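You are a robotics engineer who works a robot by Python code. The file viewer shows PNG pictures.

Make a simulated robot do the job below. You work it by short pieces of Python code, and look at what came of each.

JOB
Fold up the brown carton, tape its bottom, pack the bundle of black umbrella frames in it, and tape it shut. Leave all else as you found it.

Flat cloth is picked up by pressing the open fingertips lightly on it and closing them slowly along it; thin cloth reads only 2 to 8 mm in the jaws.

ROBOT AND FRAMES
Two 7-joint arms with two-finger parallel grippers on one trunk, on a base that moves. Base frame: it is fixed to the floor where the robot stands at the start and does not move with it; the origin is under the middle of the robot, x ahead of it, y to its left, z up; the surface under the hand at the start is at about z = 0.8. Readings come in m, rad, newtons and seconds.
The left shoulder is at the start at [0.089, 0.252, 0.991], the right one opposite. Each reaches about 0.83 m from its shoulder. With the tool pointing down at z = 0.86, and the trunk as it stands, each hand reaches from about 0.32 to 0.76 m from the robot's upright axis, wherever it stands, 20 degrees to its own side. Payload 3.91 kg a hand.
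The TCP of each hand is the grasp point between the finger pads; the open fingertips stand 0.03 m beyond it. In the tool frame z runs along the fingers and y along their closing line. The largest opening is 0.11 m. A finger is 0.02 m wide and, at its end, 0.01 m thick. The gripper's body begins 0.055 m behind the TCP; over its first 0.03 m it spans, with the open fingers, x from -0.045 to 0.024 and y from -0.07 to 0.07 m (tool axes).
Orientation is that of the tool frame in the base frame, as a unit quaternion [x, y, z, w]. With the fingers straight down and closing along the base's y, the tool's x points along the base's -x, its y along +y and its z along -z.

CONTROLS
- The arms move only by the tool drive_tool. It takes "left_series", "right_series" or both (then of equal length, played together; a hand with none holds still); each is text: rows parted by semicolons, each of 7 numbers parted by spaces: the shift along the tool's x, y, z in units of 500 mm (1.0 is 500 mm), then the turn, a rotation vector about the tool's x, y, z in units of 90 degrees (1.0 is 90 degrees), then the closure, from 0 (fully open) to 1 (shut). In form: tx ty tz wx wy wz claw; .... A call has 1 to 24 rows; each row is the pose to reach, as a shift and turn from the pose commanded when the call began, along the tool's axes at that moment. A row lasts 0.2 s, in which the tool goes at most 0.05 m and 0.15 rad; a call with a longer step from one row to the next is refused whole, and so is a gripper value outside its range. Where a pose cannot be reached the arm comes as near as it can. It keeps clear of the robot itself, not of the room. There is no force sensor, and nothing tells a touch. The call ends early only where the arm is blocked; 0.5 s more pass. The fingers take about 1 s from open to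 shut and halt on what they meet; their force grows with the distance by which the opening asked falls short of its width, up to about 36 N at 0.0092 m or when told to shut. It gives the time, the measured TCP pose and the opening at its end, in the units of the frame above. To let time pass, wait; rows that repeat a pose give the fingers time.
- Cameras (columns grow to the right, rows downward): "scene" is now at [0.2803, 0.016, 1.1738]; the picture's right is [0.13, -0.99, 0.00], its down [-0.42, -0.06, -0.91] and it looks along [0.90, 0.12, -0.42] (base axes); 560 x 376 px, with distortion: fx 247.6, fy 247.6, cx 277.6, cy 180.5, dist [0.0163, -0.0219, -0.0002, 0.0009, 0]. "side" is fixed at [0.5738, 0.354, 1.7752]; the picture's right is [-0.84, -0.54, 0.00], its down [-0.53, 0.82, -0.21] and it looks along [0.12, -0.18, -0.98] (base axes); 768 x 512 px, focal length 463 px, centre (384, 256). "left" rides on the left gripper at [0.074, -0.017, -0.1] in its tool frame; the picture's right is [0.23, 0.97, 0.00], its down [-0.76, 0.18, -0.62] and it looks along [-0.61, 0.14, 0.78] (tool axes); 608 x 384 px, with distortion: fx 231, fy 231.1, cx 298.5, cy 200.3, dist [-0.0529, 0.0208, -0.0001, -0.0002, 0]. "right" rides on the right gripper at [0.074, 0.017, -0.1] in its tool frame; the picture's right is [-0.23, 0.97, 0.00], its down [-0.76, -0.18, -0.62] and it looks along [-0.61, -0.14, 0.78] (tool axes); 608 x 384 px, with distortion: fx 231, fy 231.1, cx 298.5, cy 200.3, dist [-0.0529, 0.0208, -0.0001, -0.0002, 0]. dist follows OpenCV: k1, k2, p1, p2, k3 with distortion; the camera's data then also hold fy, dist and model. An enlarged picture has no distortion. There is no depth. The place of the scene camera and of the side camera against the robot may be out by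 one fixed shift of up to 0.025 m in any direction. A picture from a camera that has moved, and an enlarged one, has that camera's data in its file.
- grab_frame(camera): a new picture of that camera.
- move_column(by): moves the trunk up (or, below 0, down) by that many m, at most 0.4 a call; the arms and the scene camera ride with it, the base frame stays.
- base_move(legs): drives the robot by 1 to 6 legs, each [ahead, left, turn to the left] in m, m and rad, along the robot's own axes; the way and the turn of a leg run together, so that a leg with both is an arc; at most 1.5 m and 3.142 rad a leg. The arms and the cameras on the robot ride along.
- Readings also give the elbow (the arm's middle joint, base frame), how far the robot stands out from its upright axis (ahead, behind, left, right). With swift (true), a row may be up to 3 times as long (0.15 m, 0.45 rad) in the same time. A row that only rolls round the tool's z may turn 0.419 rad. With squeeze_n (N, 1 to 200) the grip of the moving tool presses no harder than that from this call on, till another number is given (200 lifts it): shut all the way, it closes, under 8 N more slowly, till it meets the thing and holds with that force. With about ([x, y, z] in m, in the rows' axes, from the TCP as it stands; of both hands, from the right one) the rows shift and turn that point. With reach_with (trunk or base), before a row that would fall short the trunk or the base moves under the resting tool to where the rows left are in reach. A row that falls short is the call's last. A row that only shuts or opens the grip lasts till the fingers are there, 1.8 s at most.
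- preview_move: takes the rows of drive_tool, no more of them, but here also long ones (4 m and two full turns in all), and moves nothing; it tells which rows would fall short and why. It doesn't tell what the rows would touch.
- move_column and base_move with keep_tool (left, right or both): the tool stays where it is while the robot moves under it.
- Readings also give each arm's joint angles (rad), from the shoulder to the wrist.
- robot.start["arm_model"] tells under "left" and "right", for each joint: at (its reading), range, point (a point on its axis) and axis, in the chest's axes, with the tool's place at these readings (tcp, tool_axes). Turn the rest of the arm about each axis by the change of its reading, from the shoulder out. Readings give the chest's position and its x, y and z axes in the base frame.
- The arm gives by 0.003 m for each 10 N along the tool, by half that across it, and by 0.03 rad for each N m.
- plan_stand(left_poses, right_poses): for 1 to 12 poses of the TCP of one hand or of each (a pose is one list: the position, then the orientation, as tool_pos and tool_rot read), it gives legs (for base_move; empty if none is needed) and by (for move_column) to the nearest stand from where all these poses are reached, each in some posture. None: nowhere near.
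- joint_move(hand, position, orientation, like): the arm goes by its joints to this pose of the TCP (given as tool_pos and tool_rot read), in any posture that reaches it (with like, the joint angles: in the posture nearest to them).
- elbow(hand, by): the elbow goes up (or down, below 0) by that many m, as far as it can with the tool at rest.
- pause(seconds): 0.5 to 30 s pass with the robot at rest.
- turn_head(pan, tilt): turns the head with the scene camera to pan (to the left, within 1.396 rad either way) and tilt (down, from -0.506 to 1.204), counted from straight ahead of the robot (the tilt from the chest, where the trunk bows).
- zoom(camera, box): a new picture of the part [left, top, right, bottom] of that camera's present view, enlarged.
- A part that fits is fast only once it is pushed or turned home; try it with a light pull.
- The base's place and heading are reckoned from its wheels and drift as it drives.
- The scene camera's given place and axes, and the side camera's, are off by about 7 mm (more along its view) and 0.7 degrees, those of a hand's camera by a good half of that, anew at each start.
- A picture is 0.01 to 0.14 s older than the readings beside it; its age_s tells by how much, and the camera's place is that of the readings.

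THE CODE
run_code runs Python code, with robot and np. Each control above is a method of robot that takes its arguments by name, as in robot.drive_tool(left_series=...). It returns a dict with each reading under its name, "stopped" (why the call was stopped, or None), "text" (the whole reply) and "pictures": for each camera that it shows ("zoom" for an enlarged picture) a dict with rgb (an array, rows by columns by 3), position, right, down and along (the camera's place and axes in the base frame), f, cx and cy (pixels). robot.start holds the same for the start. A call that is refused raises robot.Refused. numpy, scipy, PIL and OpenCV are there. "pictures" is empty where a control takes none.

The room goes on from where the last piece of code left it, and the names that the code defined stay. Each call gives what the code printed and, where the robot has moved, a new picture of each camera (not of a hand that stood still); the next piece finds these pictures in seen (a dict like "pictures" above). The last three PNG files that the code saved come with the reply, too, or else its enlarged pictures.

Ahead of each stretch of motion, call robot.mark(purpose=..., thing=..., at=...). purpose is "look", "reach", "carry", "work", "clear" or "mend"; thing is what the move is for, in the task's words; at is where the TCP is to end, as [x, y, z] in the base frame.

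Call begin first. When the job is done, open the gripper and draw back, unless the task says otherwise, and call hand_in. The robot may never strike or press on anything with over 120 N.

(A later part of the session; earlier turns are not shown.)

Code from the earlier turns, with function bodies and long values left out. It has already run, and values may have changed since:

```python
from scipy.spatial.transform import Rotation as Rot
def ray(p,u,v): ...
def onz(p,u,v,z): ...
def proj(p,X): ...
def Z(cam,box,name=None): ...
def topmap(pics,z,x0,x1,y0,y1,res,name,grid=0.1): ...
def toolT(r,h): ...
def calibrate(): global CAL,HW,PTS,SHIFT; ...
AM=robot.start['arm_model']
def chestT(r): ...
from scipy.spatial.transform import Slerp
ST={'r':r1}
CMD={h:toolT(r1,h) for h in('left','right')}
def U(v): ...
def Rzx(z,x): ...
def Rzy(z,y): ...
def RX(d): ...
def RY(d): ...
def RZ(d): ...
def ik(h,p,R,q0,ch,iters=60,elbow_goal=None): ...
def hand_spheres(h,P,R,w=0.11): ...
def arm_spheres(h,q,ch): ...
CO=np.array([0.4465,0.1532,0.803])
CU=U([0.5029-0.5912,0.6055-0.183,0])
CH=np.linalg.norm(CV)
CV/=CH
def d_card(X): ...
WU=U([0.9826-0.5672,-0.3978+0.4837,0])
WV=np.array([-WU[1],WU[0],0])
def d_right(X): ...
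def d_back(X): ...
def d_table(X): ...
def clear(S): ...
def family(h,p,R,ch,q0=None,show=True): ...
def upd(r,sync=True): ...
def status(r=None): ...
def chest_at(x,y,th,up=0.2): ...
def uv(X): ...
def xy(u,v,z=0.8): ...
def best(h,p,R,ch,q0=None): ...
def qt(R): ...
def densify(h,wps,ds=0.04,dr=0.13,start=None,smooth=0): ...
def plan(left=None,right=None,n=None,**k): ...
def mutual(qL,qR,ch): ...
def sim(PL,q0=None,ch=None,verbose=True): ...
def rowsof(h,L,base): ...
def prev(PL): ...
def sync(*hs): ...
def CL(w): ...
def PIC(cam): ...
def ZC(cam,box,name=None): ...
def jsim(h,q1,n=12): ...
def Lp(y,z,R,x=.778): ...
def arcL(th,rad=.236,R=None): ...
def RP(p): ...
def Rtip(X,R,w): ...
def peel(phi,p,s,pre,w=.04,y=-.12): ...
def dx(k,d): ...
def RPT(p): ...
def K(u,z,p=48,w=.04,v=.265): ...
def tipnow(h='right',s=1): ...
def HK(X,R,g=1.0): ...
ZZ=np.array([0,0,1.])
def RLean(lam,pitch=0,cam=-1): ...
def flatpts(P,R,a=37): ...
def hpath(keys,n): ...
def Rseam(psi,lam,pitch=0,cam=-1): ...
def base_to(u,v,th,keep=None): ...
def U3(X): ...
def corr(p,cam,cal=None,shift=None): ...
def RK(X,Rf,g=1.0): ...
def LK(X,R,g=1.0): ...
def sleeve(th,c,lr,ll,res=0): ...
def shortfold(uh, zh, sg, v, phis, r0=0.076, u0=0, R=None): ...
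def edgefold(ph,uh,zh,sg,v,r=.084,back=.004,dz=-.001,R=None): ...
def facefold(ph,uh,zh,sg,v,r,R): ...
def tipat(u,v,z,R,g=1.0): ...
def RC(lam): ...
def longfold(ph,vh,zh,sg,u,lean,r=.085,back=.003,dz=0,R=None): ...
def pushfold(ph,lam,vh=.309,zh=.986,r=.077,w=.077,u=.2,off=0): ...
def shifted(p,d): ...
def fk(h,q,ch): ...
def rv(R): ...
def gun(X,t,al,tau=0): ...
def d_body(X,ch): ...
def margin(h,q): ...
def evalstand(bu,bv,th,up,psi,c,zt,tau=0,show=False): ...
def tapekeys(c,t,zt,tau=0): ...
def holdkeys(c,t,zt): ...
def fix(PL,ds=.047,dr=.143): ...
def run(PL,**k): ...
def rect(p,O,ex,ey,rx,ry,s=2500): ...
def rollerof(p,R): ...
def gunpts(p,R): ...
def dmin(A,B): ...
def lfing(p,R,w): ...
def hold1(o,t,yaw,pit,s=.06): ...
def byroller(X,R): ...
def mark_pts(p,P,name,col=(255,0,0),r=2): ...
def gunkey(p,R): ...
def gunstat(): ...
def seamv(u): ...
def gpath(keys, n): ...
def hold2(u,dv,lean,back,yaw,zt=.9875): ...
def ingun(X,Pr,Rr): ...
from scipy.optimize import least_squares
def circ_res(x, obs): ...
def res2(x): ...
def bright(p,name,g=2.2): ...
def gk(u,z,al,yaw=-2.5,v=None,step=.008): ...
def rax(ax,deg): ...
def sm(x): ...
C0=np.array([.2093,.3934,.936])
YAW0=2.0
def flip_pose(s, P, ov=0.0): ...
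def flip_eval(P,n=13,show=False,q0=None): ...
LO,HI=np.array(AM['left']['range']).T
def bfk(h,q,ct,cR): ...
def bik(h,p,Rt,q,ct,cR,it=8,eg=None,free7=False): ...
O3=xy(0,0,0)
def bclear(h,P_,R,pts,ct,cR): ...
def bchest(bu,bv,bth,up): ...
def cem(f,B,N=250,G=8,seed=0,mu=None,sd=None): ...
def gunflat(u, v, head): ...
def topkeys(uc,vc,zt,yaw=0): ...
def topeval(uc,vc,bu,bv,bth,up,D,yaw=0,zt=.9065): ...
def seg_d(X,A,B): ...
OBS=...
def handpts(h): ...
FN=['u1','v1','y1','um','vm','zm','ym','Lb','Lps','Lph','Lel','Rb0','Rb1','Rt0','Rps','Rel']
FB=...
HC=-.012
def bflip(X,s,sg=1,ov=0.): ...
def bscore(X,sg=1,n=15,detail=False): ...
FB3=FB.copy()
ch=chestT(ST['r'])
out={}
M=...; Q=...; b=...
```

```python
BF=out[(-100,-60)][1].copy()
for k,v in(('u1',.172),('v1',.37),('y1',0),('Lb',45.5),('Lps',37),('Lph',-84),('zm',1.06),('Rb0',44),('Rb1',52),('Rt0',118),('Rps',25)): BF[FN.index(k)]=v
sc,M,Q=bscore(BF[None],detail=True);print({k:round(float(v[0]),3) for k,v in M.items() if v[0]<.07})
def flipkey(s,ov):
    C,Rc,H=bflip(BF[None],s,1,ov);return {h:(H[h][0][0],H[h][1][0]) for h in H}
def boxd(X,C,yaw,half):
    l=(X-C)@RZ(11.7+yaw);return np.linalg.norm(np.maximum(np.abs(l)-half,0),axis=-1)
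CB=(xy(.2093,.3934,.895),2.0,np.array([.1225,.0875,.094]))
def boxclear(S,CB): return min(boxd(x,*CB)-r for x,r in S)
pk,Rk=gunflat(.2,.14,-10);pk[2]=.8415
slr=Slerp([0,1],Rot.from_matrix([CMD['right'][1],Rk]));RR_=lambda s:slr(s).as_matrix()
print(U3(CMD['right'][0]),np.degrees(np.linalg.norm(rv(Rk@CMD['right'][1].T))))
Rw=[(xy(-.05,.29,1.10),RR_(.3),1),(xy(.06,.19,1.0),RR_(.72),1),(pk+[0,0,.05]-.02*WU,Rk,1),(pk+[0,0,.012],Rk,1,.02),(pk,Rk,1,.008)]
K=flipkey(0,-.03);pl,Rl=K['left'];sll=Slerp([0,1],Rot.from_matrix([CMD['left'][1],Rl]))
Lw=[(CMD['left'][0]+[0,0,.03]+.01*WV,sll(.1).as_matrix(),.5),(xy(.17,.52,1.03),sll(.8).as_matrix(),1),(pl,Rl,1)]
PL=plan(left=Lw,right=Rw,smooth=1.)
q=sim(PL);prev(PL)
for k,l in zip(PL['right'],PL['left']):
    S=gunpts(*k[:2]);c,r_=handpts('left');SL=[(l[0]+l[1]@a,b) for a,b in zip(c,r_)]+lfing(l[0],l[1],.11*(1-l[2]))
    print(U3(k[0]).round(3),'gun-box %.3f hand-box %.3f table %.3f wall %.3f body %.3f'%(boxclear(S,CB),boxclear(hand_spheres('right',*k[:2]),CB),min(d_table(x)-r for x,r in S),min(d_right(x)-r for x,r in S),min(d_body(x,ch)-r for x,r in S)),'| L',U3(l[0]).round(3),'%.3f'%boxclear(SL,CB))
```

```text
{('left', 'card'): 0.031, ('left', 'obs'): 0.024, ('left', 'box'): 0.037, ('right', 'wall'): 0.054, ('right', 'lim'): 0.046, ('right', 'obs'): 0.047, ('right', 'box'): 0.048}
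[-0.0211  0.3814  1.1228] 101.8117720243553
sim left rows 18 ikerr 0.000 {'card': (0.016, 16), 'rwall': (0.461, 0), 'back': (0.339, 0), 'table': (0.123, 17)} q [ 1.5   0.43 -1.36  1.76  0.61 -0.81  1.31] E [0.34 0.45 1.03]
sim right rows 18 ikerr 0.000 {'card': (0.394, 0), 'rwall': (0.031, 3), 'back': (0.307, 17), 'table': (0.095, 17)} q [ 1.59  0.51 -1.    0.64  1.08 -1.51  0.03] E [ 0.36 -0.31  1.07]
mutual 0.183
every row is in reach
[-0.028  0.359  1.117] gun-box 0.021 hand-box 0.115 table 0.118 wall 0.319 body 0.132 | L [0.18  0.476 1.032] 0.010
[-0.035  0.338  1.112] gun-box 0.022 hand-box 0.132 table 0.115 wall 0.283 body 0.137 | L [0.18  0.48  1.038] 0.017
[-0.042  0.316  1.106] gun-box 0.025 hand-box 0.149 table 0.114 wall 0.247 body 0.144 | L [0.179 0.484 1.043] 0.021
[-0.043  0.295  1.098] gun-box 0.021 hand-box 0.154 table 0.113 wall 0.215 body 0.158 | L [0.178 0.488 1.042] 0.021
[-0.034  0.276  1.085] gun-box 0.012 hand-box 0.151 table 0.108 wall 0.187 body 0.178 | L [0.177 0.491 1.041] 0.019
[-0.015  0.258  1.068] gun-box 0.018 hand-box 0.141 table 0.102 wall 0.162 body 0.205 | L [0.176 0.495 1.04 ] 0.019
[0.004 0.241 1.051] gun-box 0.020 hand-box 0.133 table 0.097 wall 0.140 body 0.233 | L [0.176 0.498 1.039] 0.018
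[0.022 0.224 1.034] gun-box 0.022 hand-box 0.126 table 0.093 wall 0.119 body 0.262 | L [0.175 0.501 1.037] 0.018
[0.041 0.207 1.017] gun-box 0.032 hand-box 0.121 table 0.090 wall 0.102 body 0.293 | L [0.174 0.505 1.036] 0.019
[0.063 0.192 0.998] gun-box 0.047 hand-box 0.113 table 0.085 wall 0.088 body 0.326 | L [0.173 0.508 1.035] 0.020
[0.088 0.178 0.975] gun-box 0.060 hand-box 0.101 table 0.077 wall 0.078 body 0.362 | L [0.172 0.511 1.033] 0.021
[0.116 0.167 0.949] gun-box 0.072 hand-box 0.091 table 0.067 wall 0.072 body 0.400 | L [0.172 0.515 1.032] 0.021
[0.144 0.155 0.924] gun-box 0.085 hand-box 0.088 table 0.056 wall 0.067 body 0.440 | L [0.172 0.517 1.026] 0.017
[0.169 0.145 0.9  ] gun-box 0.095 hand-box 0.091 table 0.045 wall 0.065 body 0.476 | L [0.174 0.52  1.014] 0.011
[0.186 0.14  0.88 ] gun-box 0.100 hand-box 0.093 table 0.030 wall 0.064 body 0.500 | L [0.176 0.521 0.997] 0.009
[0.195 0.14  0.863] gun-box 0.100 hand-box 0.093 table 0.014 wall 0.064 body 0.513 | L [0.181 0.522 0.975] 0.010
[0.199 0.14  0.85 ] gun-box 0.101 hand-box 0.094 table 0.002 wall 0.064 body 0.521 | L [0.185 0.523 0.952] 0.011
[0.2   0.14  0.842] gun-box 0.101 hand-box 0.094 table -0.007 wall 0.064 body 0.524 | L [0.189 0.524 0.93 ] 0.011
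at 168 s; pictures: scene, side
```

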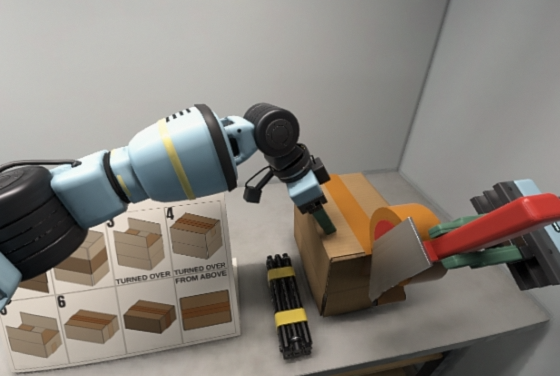

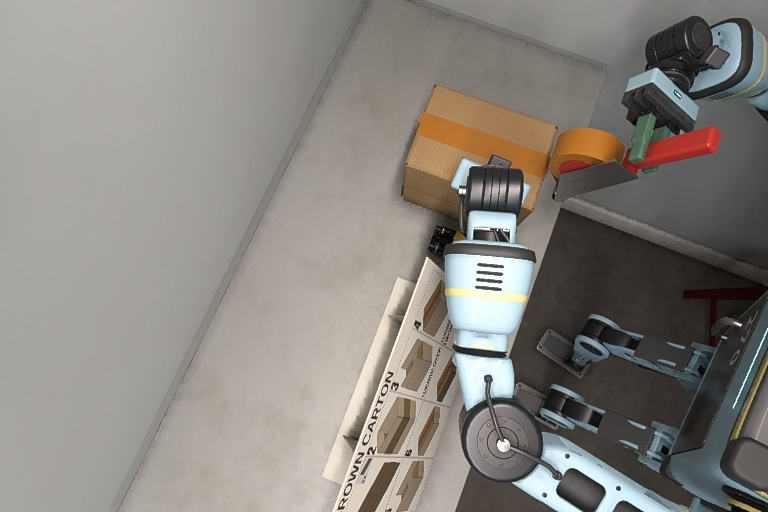

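```python
Rw=[(xy(-.075,.33,1.11),RR_(.38),1),(xy(-.02,.24,1.06),RR_(.68),1),(xy(.09,.17,.96),RR_(.92),1),(pk+[0,0,.05]-.02*WU,Rk,1),(pk+[0,0,.012],Rk,1,.02),(pk,Rk,1,.008)]
K=flipkey(0,-.024);pl,Rl=K['left']
Lw=[(CMD['left'][0]+[0,0,.03]+.01*WV,sll(.1).as_matrix(),.5),(xy(.17,.528,1.03),sll(.85).as_matrix(),1),(pl+[0,0,.04]+.003*WV,Rl,1),(pl,Rl,1)]
PL=plan(left=Lw,right=Rw,smooth=1.)
q=sim(PL);prev(PL)
for k,l in zip(PL['right'],PL['left']):
    S=gunpts(*k[:2]);c,r_=handpts('left');SL=[(l[0]+l[1]@a,b) for a,b in zip(c,r_)]+[(l[0]+l[1]@np.array([x,y*(.01+.055*(1-l[2])),.03]),0) for x in(-.01,.01) for y in(-1,1)]
    print(U3(k[0]).round(3),'gun-box %.3f table %.3f body %.3f'%(boxclear(S,CB),min(d_table(x)-r for x,r in S),min(d_body(x,ch)-r for x,r in S)),'| L',U3(l[0]).round(3),'box %.3f card %.3f'%(boxclear(SL,CB),min(d_card(x)-r for x,r in SL)))
```

```text
sim left rows 20 ikerr 0.000 {'card': (0.016, 17), 'rwall': (0.46, 0), 'back': (0.339, 0), 'table': (0.123, 19)} q [ 1.51  0.42 -1.36  1.75  0.61 -0.81  1.32] E [0.34 0.44 1.03]
sim right rows 20 ikerr 0.000 {'card': (0.386, 0), 'rwall': (0.027, 4), 'back': (0.307, 19), 'table': (0.095, 19)} q [ 1.58  0.51 -0.95  0.64  1.03 -1.52  0.02] E [ 0.36 -0.31  1.06]
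mutual 0.174
every row is in reach
[-0.031  0.372  1.12 ] gun-box 0.025 table 0.121 body 0.122 | L [0.18  0.476 1.032] box 0.011 card 0.065
[-0.042  0.362  1.118] gun-box 0.030 table 0.121 body 0.114 | L [0.18  0.48  1.038] box 0.017 card 0.068
[-0.052  0.352  1.115] gun-box 0.032 table 0.124 body 0.109 | L [0.179 0.484 1.042] box 0.022 card 0.071
[-0.063  0.342  1.113] gun-box 0.036 table 0.128 body 0.106 | L [0.178 0.488 1.043] box 0.022 card 0.074
[-0.068  0.33   1.109] gun-box 0.035 table 0.132 body 0.110 | L [0.178 0.492 1.042] box 0.022 card 0.073
[-0.064  0.312  1.1  ] gun-box 0.030 table 0.134 body 0.127 | L [0.177 0.495 1.041] box 0.022 card 0.063
[-0.051  0.291  1.088] gun-box 0.019 table 0.135 body 0.154 | L [0.176 0.499 1.04 ] box 0.023 card 0.055
[-0.038  0.269  1.076] gun-box 0.019 table 0.136 body 0.182 | L [0.176 0.502 1.038] box 0.025 card 0.048
[-0.022  0.248  1.062] gun-box 0.023 table 0.136 body 0.213 | L [0.175 0.506 1.037] box 0.025 card 0.043
[-0.001  0.228  1.043] gun-box 0.019 table 0.131 body 0.247 | L [0.174 0.509 1.036] box 0.024 card 0.040
[0.025 0.211 1.019] gun-box 0.025 table 0.120 body 0.285 | L [0.173 0.513 1.035] box 0.025 card 0.037
[0.052 0.194 0.994] gun-box 0.043 table 0.109 body 0.325 | L [0.172 0.516 1.034] box 0.025 card 0.037
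[0.079 0.178 0.97 ] gun-box 0.060 table 0.097 body 0.365 | L [0.172 0.52  1.033] box 0.026 card 0.037
[0.108 0.164 0.946] gun-box 0.074 table 0.083 body 0.404 | L [0.172 0.523 1.03 ] box 0.026 card 0.038
[0.139 0.154 0.923] gun-box 0.085 table 0.066 body 0.441 | L [0.173 0.525 1.022] box 0.023 card 0.032
[0.166 0.145 0.9  ] gun-box 0.095 table 0.049 body 0.475 | L [0.177 0.526 1.01 ] box 0.020 card 0.024
[0.185 0.14  0.88 ] gun-box 0.100 table 0.031 body 0.499 | L [0.181 0.525 0.994] box 0.016 card 0.018
[0.194 0.14  0.863] gun-box 0.100 table 0.015 body 0.512 | L [0.185 0.524 0.973] box 0.014 card 0.016
[0.199 0.14  0.85 ] gun-box 0.101 table 0.002 body 0.520 | L [0.189 0.522 0.951] box 0.013 card 0.014
[0.2   0.14  0.842] gun-box 0.101 table -0.007 body 0.524 | L [0.19  0.521 0.93 ] box 0.011 card 0.019
at 168 s; pictures: scene, side
```

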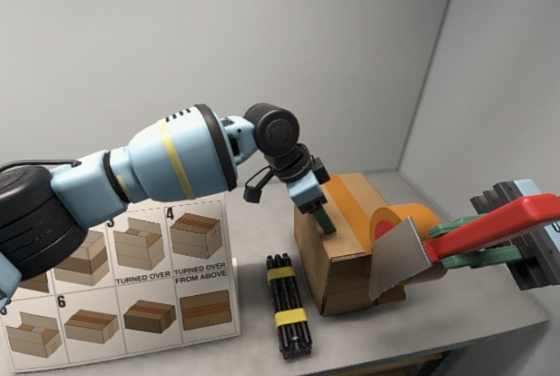

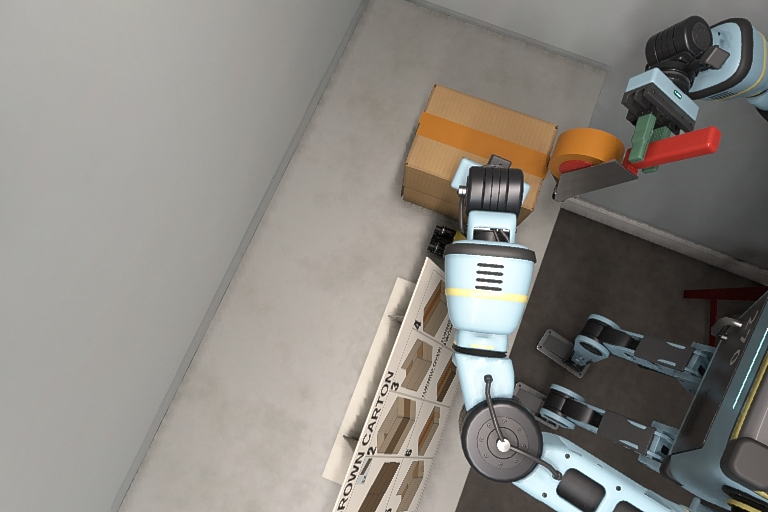

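```python
Lw=[(CMD['left'][0]+[0,0,.03]+.01*WV,sll(.1).as_matrix(),.5),(xy(.15,.528,1.03),sll(.85).as_matrix(),1),(pl+[0,0,.03]-.035*WU+.002*WV,Rl,1),(pl,Rl,1)]
PL=plan(left=Lw,right=Rw,smooth=1.)
m=[]
for l in PL['left']:
    SL=[(l[0]+l[1]@a,b) for a,b in zip(c,r_)]+[(l[0]+l[1]@np.array([x,y*(.01+.055*(1-l[2])),.03]),0) for x in(-.01,.01) for y in(-1,1)]
    m.append((boxclear(SL,CB),min(d_card(x)-r for x,r in SL)))
print(np.min(m,0));assert np.min(m)>.008
robot.mark(purpose='carry',thing='tape dispenser (set it down beside the carton)',at=[float(x) for x in pk])
run(PL);ZC('side',[400,0,680,240],'a.png');
```

```text
[0.0115 0.0177]
t 172.5 stopped None base [0.0098, 0.078, 0.015] chest [0.0482, 0.077, 1.1741]
left [0.5761 0.0487 0.9282] err mm [-0.6 -1.2 -1.4] rot [ 0.001 -0.005 -0.   ] w 0.0 E [0.3469, 0.445, 1.0278] q [1.518, 0.424, -1.381, 1.758, 0.592, -0.808, 1.337] {'card': 0.02, 'rwall': 0.512, 'back': 0.373, 'table': 0.121}
right [ 0.6644 -0.3216  0.8409] err mm [ 0.2 -0.9 -0.6] rot [ 0.002  0.    -0.003] w 0.0216 E [0.3588, -0.3165, 1.0716] q [1.627, 0.539, -1.133, 0.654, 1.192, -1.473, 0.054] {'card': 0.428, 'rwall': 0.064, 'back': 0.308, 'table': 0.094}
at 172 s; pictures: scene, right, left, side, a.png
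```

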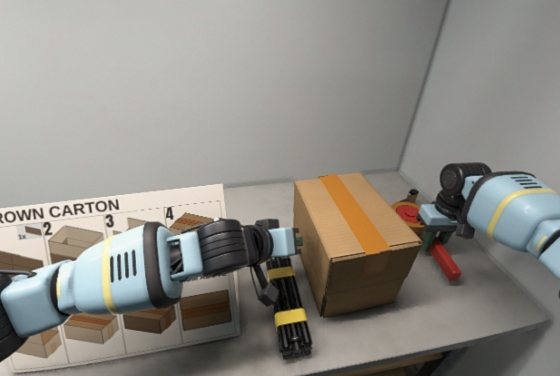

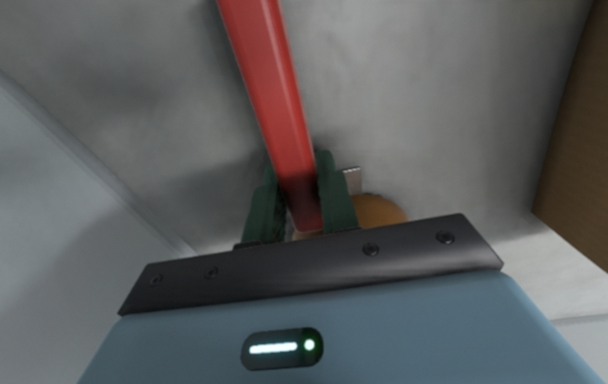

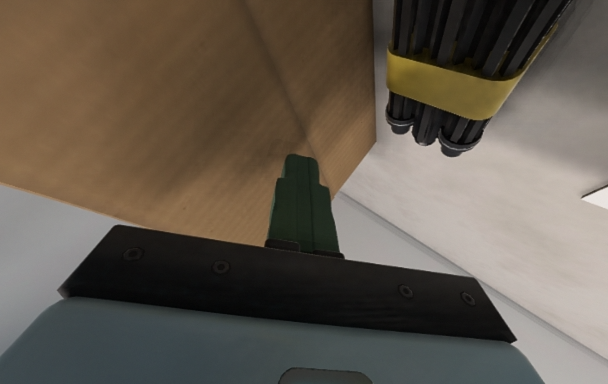

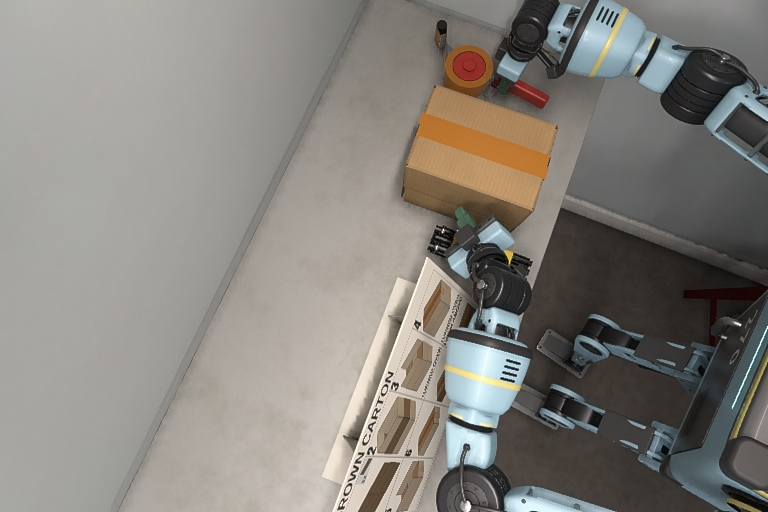

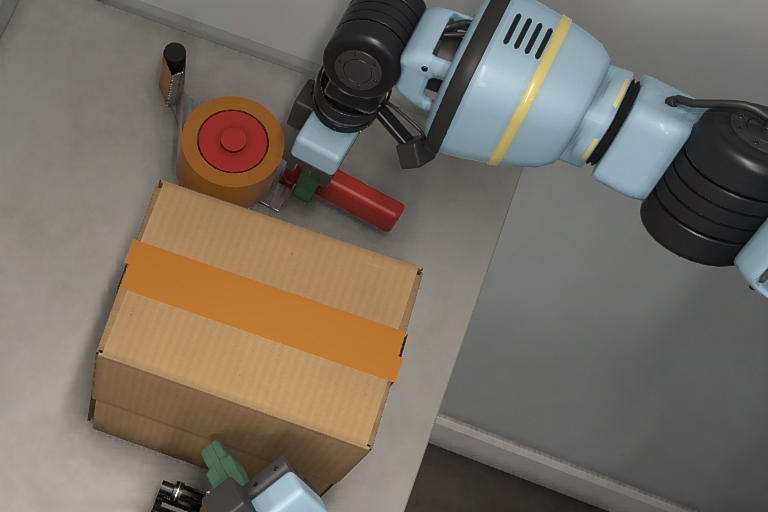

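```python
PARK=dict(P=toolT(ST['r'],'right')[0].copy(),R=toolT(ST['r'],'right')[1].copy())
zs=ZC('side',[390,70,580,240]);zc=ZC('scene',[280,160,440,330])
pr,Rr=K['right'];slr=Slerp([0,1],Rot.from_matrix([Rk,Rr]))
PL=plan(right=[(pk+[0,0,.055],Rk,CL(.06),.03),(pr-.04*WV+[0,0,.012],slr(.85).as_matrix(),CL(.06)),(pr,Rr,CL(.06),.02)],start=(pk,Rk,CL(.06)),smooth=.8)
PL['right']=[(pk,Rk,CL(.06))]+PL['right']
q=sim(PL);prev(PL)
cR_,rR_=handpts('right');m=[]
GS=gunpts(pk,Rk)
for l in PL['right'][3:]:
    SL=[(l[0]+l[1]@a,b) for a,b in zip(cR_,rR_)]+[(l[0]+l[1]@np.array([x,y*(.01+.055*(1-l[2])),.03]),0) for x in(-.01,.01) for y in(-1,1)]
    m.append((boxclear(SL,CB),dmin(SL,GS)))
print(np.min(m,0));assert np.min(m)>.006
robot.mark(purpose='reach',thing='brown carton (to turn it over)',at=[float(x) for x in pr])
run(PL)
zs=ZC('side',[390,70,580,240],'a.png');zc=ZC('scene',[280,160,440,330],'b.png')
```

```text
sim right rows 15 ikerr 0.000 {'card': (0.386, 14), 'rwall': (0.042, 10), 'back': (0.306, 3), 'table': (0.095, 0)} q [ 1.39  0.64 -0.65  1.03  1.74 -1.47  1.29] E [ 0.32 -0.36  1.03]
mutual 0.251
every row is in reach
[0.0115 0.0301]
t 176.3 stopped None base [0.0098, 0.078, 0.015] chest [0.0479, 0.0771, 1.1743]
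left [0.5758 0.0491 0.9284] err mm [-0.9 -0.8 -1.2] rot [ 0.003 -0.005  0.   ] w 0.0 E [0.3469, 0.445, 1.0278] q [1.517, 0.424, -1.381, 1.759, 0.59, -0.808, 1.337] {'card': 0.02, 'rwall': 0.512, 'back': 0.373, 'table': 0.121}
right [ 0.6461 -0.1963  0.9406] err mm [1.4 0.1 0.3] rot [0.001 0.001 0.002] w 0.0597 E [0.3176, -0.3576, 1.0358] q [1.408, 0.651, -0.693, 1.014, 1.777, -1.452, 1.278] {'card': 0.385, 'rwall': 0.071, 'back': 0.328, 'table': 0.127}
at 176 s; pictures: scene, right, side, a.png, b.png
```

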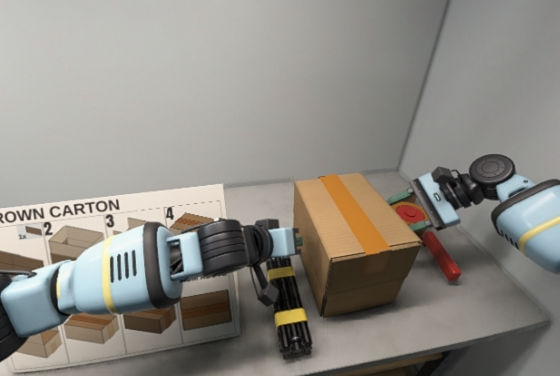

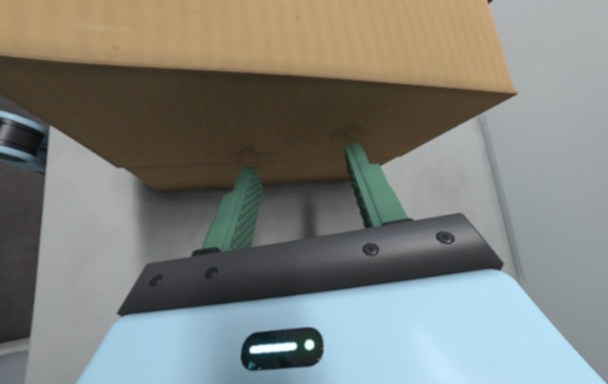

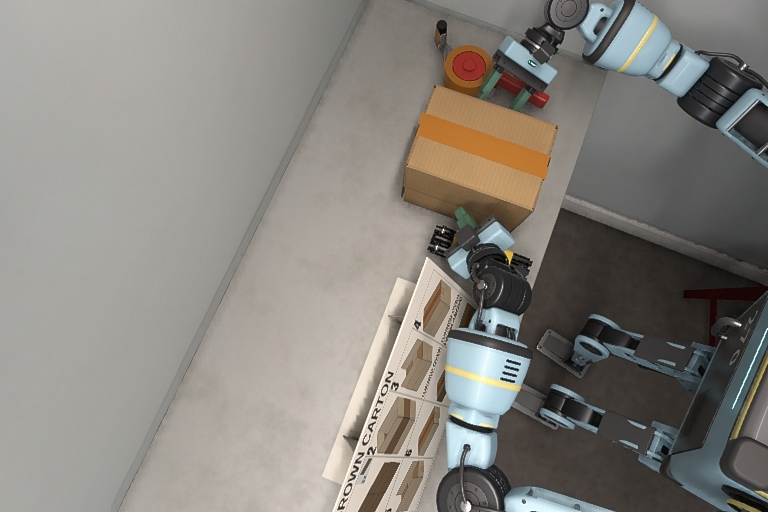

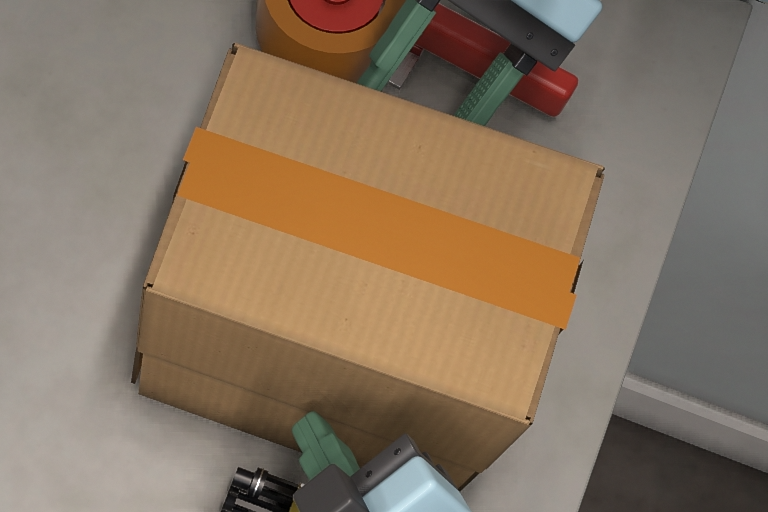

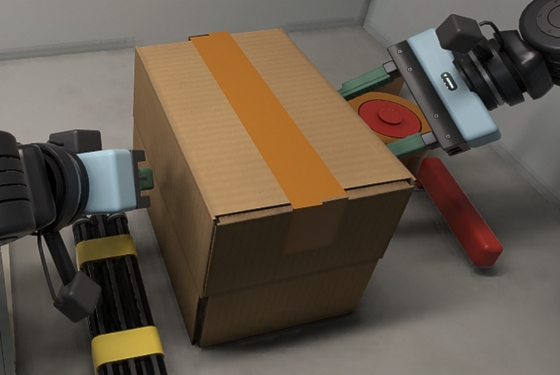

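```python
pR=PIC('right');pL=PIC('left')
for nm,px,z in[('FR',(235,44),.986),('NR',(603,168),.986),('FL',(146,289),.985),('NL',(531,425),.985),('FL low hinge',(142,354),.886),('NL low hinge',(480,473),.886),('bot FL',(139,393),.801)]: print('side',nm,U3(onz(zs,*px,z)))
for nm,px,z in[('FR',(281,28),.986),('NR',(413,181),.986),('FL',(134,47),.985),('NL',(213,219),.985),('NL low',(201,296),.886),('NR low',(382,259),.886),('bot NL',(200,348),.801),('bot NR',(354,312),.801)]: print('scene',nm,U3(onz(zc,*px,z)))
for nm,px,z in[('FR',(516,94),.985),('edge',(0,57),.985),('low N',(123,166),.886),('low F',(390,162),.886),('bot N',(160,192),.801)]: print('right',nm,U3(onz(pR,*px,z)))
for nm,px,z in[('edge',(0,183),.985),('edge',(100,208),.985),('hinge',(240,10),.886),('hinge',(300,130),.886),('bot',(376,141),.801),('bot',(373,0),.801)]: print('left',nm,U3(onz(pL,*px,z)))
```

```text
side FR [0.3325 0.3096 0.986 ]
side NR [0.0932 0.3051 0.986 ]
side FL [0.3245 0.4832 0.985 ]
side NL [0.0831 0.4786 0.985 ]
side FL low hinge [0.3217 0.4859 0.886 ]
side NL low hinge [0.0852 0.4802 0.886 ]
side bot FL [0.3214 0.4832 0.801 ]
scene FR [0.3301 0.3062 0.986 ]
scene NR [0.0924 0.3071 0.986 ]
scene FL [0.3261 0.4833 0.985 ]
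scene NL [0.0878 0.4791 0.985 ]
scene NL low [0.086  0.4792 0.886 ]
scene NR low [0.0896 0.3056 0.886 ]
scene bot NL [0.0843 0.4722 0.801 ]
scene bot NR [0.0896 0.31   0.801 ]
right FR [0.334  0.3072 0.985 ]
right edge [0.1051 0.3044 0.985 ]
right low N [0.096  0.3039 0.886 ]
right low F [0.3175 0.3    0.886 ]
right bot N [0.0959 0.3036 0.801 ]
left edge [0.1069 0.489  0.985 ]
left edge [0.1338 0.4847 0.985 ]
left hinge [0.1252 0.4748 0.886 ]
left hinge [0.2041 0.4787 0.886 ]
left bot [0.3181 0.4839 0.801 ]
left bot [0.1695 0.4825 0.801 ]
at 176 s; pictures: none, as the robot has not moved
```

```python
C0=np.array([.2085,.394,.936]);YAW0=1.0
G_={'left':1.,'right':CL(.06)}
def fliprows(L): return {h:[(*flipkey(s,ov)[h],G_[h]) for s,ov in L] for h in G_}
def squeeze(s):
    C,Rc,H=bflip(BF[None],s,1,0);n=Rc[0][:,1];o=[]
    for h,sd in(('left',1),('right',-1)):
        P_,R_=toolT(ST['r'],h);o.append(sd*((P_+.03*R_[:,2])-(CMD[h][0]+.03*CMD[h][1][:,2]))@n*1000)
    print('give mm',np.round(o,1),'sum',round(sum(o),1))
PL=fliprows([(0,-.008),(0,0),(0,.004),(0,.0075)])
robot.mark(purpose='reach',thing='brown carton (to turn it over)',at=[float(x) for x in PL['right'][-1][0]])
run(PL);squeeze(0)
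ZC('right',[200,100,420,240],'a.png');ZC('left',[200,90,400,220],'b.png');
```

```text
t 177.7 stopped None base [0.0098, 0.078, 0.015] chest [0.0479, 0.0771, 1.1743]
left [0.5812 0.0385 0.9279] err mm [-0.2  2.7 -1.7] rot [ 0.007 -0.002  0.003] w 0.0 E [0.3501, 0.433, 1.0332] q [1.529, 0.393, -1.384, 1.716, 0.62, -0.798, 1.309] {'card': 0.028, 'rwall': 0.502, 'back': 0.368, 'table': 0.122}
right [ 0.64   -0.1855  0.9394] err mm [ 1.8 -4.6 -0.9] rot [-0.006  0.002 -0.013] w 0.0601 E [0.3095, -0.3648, 1.0262] q [1.367, 0.675, -0.684, 1.122, 1.761, -1.396, 1.365] {'card': 0.372, 'rwall': 0.08, 'back': 0.334, 'table': 0.129}
give mm [2.9 5.1] sum 7.9
at 178 s; pictures: scene, right, left, side, a.png, b.png
```

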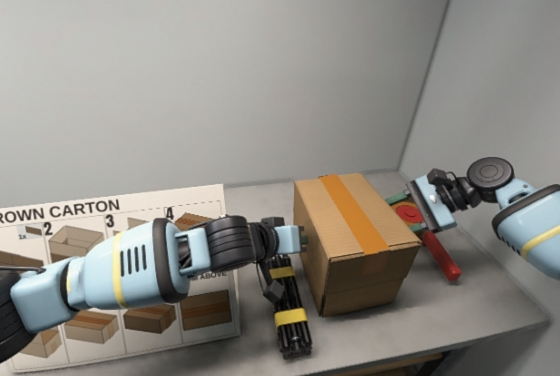

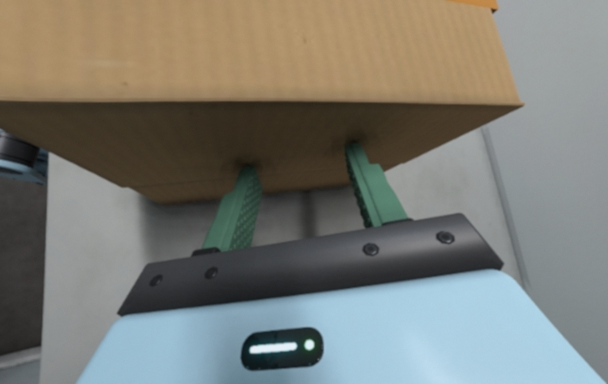

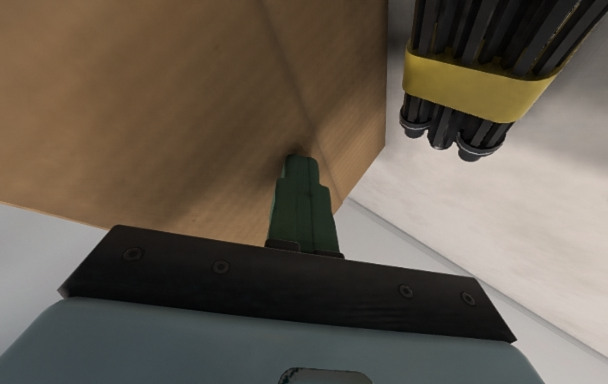

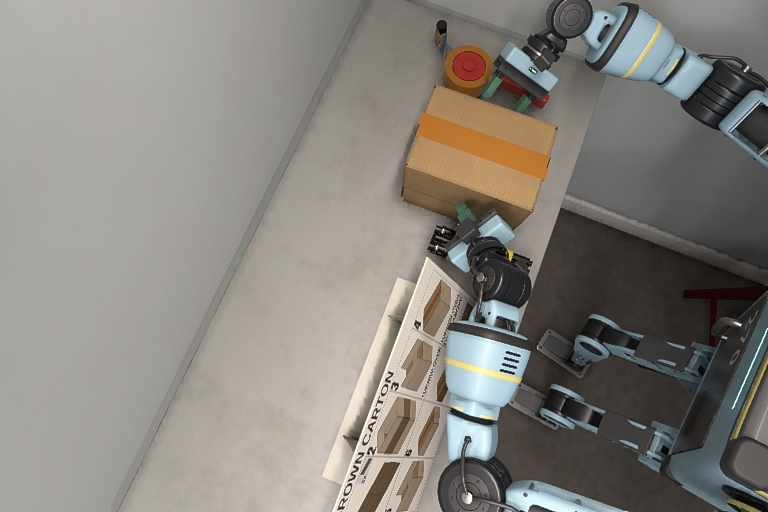

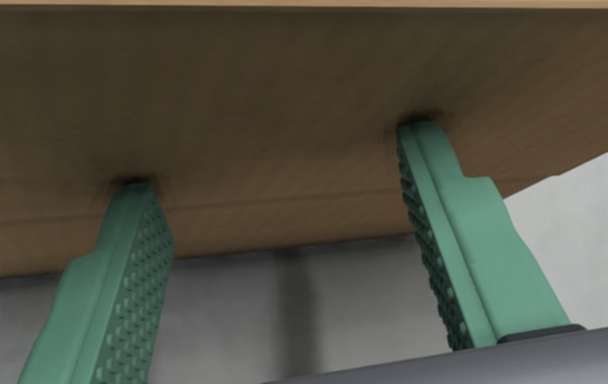

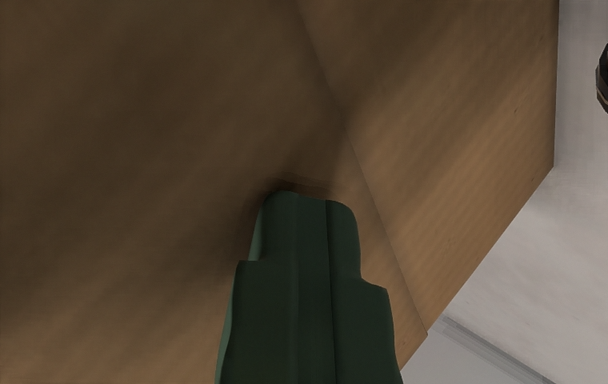

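```python
OV=.0075
S_=np.concatenate([np.linspace(0,.1,5)[1:],np.linspace(.1,.9,31)[1:]])
PLall=fliprows([(s,OV) for s in S_]);sim(PLall);prev(PLall)
A={h:PLall[h][:19] for h in PLall};print(S_[18],len(fix(A)['left']))
robot.mark(purpose='work',thing='brown carton (turn it upright)',at=[float(x) for x in PLall['right'][-1][0]])
run(A);squeeze(S_[18])
def boxpts(s):
    C,Rc,H=bflip(BF[None],s,1,0);return [C[0]+Rc[0]@np.array([a,b,c]) for a in(-.121,.121) for b in(-.087,.087) for c in(.05,-.05,-.135)]
mark_pts(PIC('scene'),boxpts(S_[18]),'a.png')
```

```text
sim left rows 34 ikerr 0.000 {'card': (0.032, 0), 'rwall': (0.48, 33), 'back': (0.367, 0), 'table': (0.148, 0)} q [ 1.58  0.35 -1.37  1.82  0.63 -0.91  1.37] E [0.36 0.42 1.04]
sim right rows 34 ikerr 0.000 {'card': (0.371, 0), 'rwall': (0.045, 25), 'back': (0.334, 0), 'table': (0.136, 19)} q [ 1.18  0.68 -0.31  1.47  1.46 -1.59 -1.53] E [ 0.28 -0.37  0.99]
mutual 0.220
every row is in reach
0.5 19
t 181.9 stopped None base [0.0098, 0.078, 0.015] chest [0.048, 0.0771, 1.1744]
left [0.5308 0.0565 1.0632] err mm [ 2.1  3.8 -2.4] rot [ 0.013 -0.003  0.009] w 0.0 E [0.3584, 0.4729, 1.1044] q [1.752, 0.513, -1.281, 1.976, 0.983, -0.96, 1.196] {'card': 0.056, 'rwall': 0.534, 'back': 0.402, 'table': 0.242}
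right [ 0.5554 -0.1779  1.0586] err mm [ 0.2 -5.2  0.8] rot [ 0.009  0.008 -0.002] w 0.0601 E [0.2444, -0.3486, 0.9422] q [0.963, 0.567, -0.059, 1.45, 2.173, -1.45, -0.016] {'card': 0.402, 'rwall': 0.066, 'back': 0.426, 'table': 0.136}
give mm [3.9 5.3] sum 9.2
at 182 s; pictures: scene, right, left, side, a.png
```

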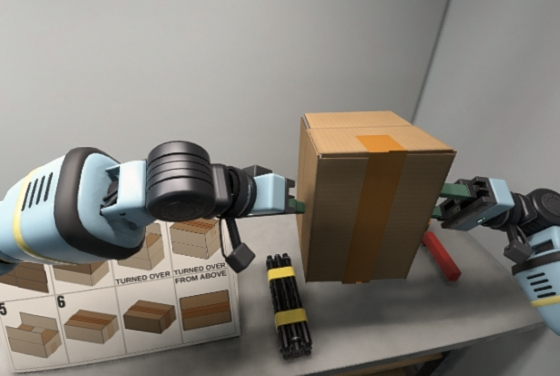

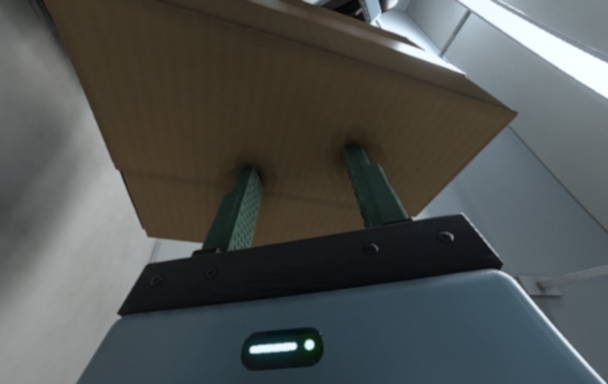

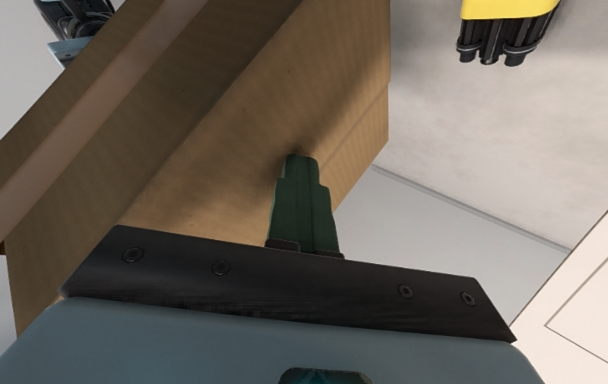

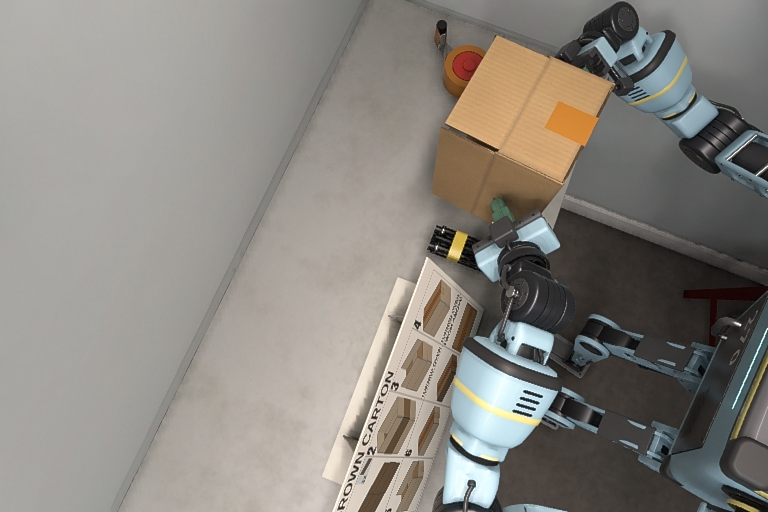

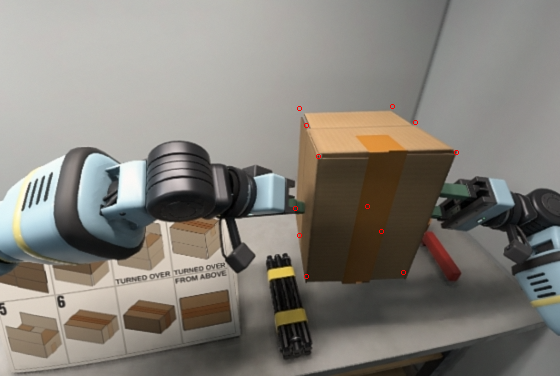

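```python
zs=ZC('side',[500,60,640,180]);pS=PIC('side');zt_=boxpts(.5);zz=max(p[2] for p in zt_)
print('tape on A',np.linalg.norm(onz(pS,559,101,zz)-onz(pS,597,118,zz)))
A={h:PLall[h][19:] for h in PLall}
run(A);squeeze(.9)
mark_pts(PIC('scene'),boxpts(.9),'a.png');mark_pts(ZC('side',[400,30,640,240]),boxpts(.9),'b.png')
```

```text
tape on A 0.057136629867153906
t 185.4 stopped None base [0.0098, 0.078, 0.015] chest [0.0478, 0.077, 1.1749]
left [0.5497 0.0131 0.9644] err mm [ 1.3  3.6 -3.6] rot [0.008 0.003 0.009] w 0.0 E [0.3603, 0.4225, 1.046] q [1.587, 0.36, -1.389, 1.822, 0.625, -0.911, 1.386] {'card': 0.054, 'rwall': 0.484, 'back': 0.402, 'table': 0.159}
right [ 0.5982 -0.2108  0.9793] err mm [ 0.9 -3.9 -1. ] rot [-0.012 -0.    -0.004] w 0.0597 E [0.2723, -0.3987, 1.0209] q [1.234, 0.787, -0.487, 1.471, 1.583, -1.47, -1.525] {'card': 0.394, 'rwall': 0.076, 'back': 0.391, 'table': 0.182}
give mm [3.6 4.3] sum 7.9
at 185 s; pictures: scene, right, left, side, a.png, b.png
```

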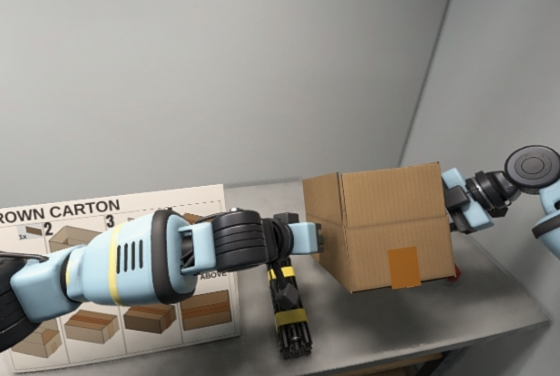

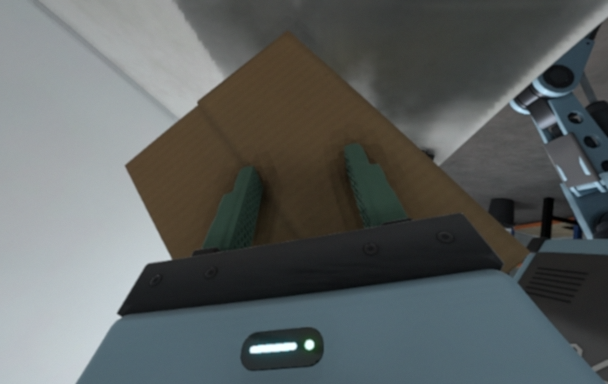

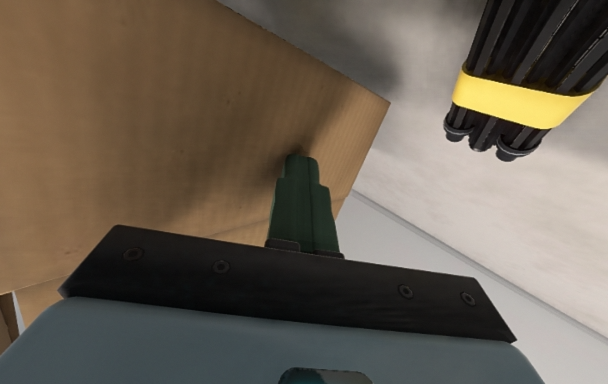

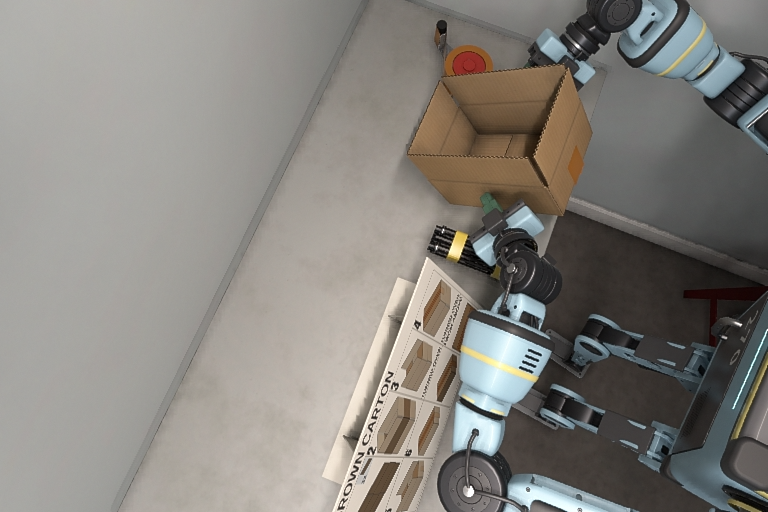

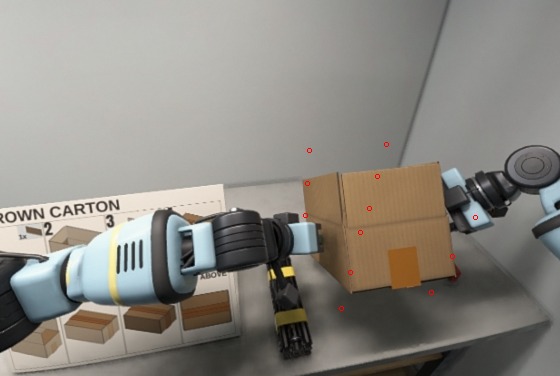

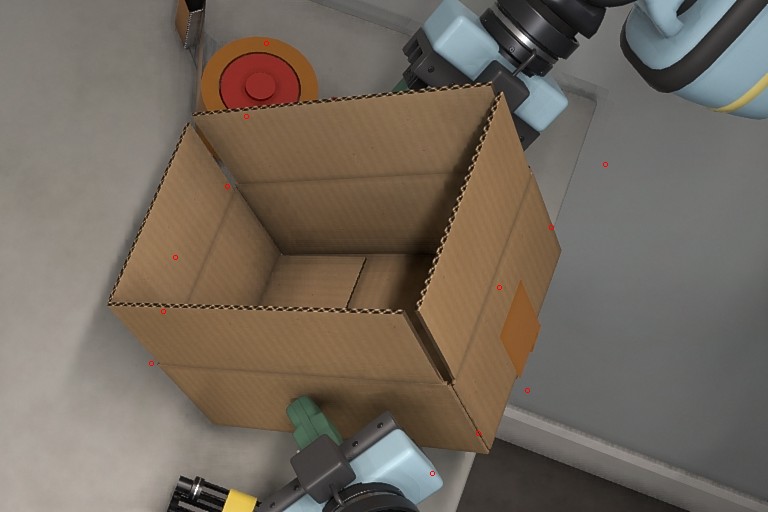

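```python
zs=ZC('side',[400,30,640,240]);pC=PIC('scene');pR=PIC('right');pL=PIC('left')
a_,b_=.1205,.087
def fitbox(obs,x0):
    def T(x): return xy(*x[:3]),RZ(11.7+x[3])@rax([0,1,0],x[4])@rax([1,0,0],x[5])
    def res(x):
        C,Rc=T(x);o=[]
        for p,px,l in obs:
            X=C+Rc@np.array(l);o_,d_=ray(p,*px);d_=U(d_);e=(X-o_)-((X-o_)@d_)*d_;o+=list(e*1000)
        return o
    s=least_squares(res,x0,x_scale=[.001]*3+[.5]*3);print(s.x.round(4),np.linalg.norm(np.reshape(s.fun,(-1,3)),axis=1).round(1));return T(s.x),s.x
obs=[(zs,(159,363),(a_,b_,.05)),(zs,(449,384),(-a_,b_,.05)),(zs,(216,423),(a_,b_,-.053)),(zs,(490,452),(-a_,b_,-.053)),(zs,(561,250),(-a_,-b_,-.053)),
(pC,(351,291),(-a_,b_,-.053)),(pC,(454,276),(-a_,-b_,-.053)),(pC,(343,228),(-a_,b_,.05)),(pC,(444,216),(-a_,-b_,.05)),
(pR,(286,32),(a_,-b_,-.053)),(pR,(197,104),(a_,-b_,.05)),(pR,(530,252),(-a_,-b_,-.053)),(pL,(390,101),(a_,b_,-.053))]
(Cb,Rb),xb=fitbox(obs,[.17,.37,.93,0,25,0])
for h in('left','right'):
    P_,R_=toolT(ST['r'],h)
    for y in([0] if h=='left' else[-.035,.035]):
        print(h,y,[((P_+R_@np.array([x,y+dy,.03])-Cb)@Rb).round(4) for x in(-.01,.01) for dy in([-.01,.01] if h=='left' else [0])])
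print(U3(bflip(BF[None],.9,1,0)[0][0]))
```

```text
[ 0.1563  0.376   0.9452 -0.5814 36.2884 -0.3109] [0.5 0.9 0.2 2.4 3.  5.4 0.4 2.4 6.2 1.2 1.7 3.  1.3]
left 0 [array([0.0031, 0.0852, 0.0193]), array([0.0169, 0.0996, 0.0174]), array([-0.0013,  0.0868, -0.0001]), array([ 0.0125,  0.1012, -0.002 ])]
right -0.035 [array([ 0.0144, -0.0892,  0.0506]), array([ 0.025 , -0.1051,  0.0447])]
right 0.035 [array([-0.0194, -0.0888, -0.0107]), array([-0.0088, -0.1047, -0.0166])]
[0.1674 0.3744 0.9504]
at 185 s; pictures: 395_zoom.png
```

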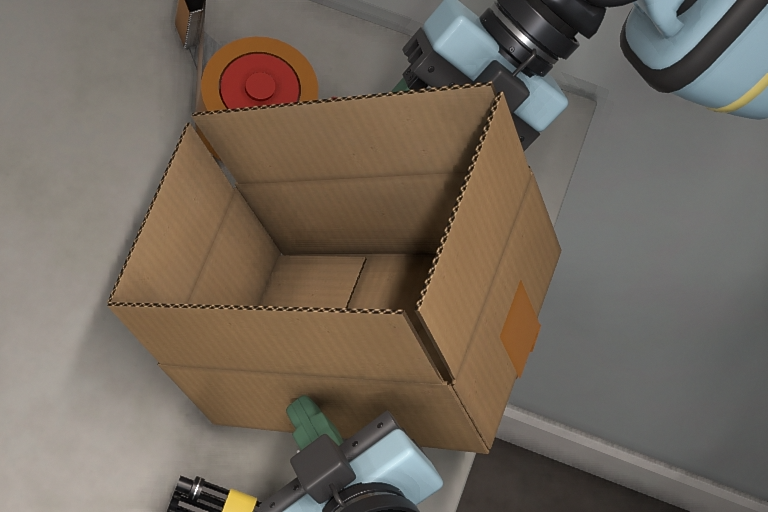

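```python
Cf=xy(.172,.372,.8535);Rf=RZ(11.7)
cl_loc=np.array([.003,.087,.019]);cmd0=dict(CMD);slb=Slerp([0,1],Rot.from_matrix([Rb,Rf]))
def setdown(s,dz=0):
    Rc=slb(min(1,s/.8)).as_matrix();lo=min((Rc@np.array([a,b,-.053]))[2] for a in(-a_,a_) for b in(-b_,b_))
    C=Cb*(1-sm(s/.8))+Cf*sm(s/.8);h0=Cb[2]+min((Rb@np.array([a,b,-.053]))[2] for a in(-a_,a_) for b in(-b_,b_))
    C[2]=h0*(1-s)+(.8005)*s-lo+dz;dR=Rc@Rb.T
    return {'right':(C+dR@(cmd0['right'][0]-Cb),dR@cmd0['right'][1],G_['right']),'left':(cmd0['left'][0]+(C+Rc@cl_loc)-(Cb+Rb@cl_loc),cmd0['left'][1],1.)}
Ls=[setdown(s) for s in np.linspace(0,1,11)[1:]];PL={h:[k[h] for k in Ls] for h in G_}
sim(PL);prev(PL);GS=gunpts(PARK['P'],PARK['R'])
for k in Ls[3::2]:
    SL=[(k['right'][0]+k['right'][1]@a,b) for a,b in zip(cR_,rR_)];S2=[(k['left'][0]+k['left'][1]@a,b) for a,b in zip(*handpts('left'))]
    print(U3(k['right'][0]).round(3),'table %.3f gun %.3f'%(min(x[2]-r for x,r in SL)-.801,dmin(SL,GS)),'left bundle %.3f card %.3f'%(min(seg_d(x,*OBS[2][:2])-r-.038 for x,r in S2),min(d_card(x)-r for x,r in S2)))
```

```text
sim left rows 10 ikerr 0.000 {'card': (0.04, 9), 'rwall': (0.477, 5), 'back': (0.397, 5), 'table': (0.076, 9)} q [ 1.45  0.32 -1.44  1.68  0.48 -0.75  1.38] E [0.34 0.41 1.  ]
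sim right rows 10 ikerr 0.000 {'card': (0.392, 0), 'rwall': (0.076, 0), 'back': (0.398, 0), 'table': (0.044, 9)} q [ 0.73  0.7  -0.22  1.53  1.69 -0.92 -2.28] E [ 0.18 -0.38  0.93]
mutual 0.220
every row is in reach
[0.155 0.263 0.94 ] table 0.110 gun 0.081 left bundle 0.064 card 0.052
[0.155 0.262 0.916] table 0.075 gun 0.051 left bundle 0.043 card 0.052
[0.153 0.261 0.889] table 0.038 gun 0.023 left bundle 0.021 card 0.048
[0.153 0.261 0.883] table 0.032 gun 0.017 left bundle 0.016 card 0.045
at 185 s; pictures: scene, side
```

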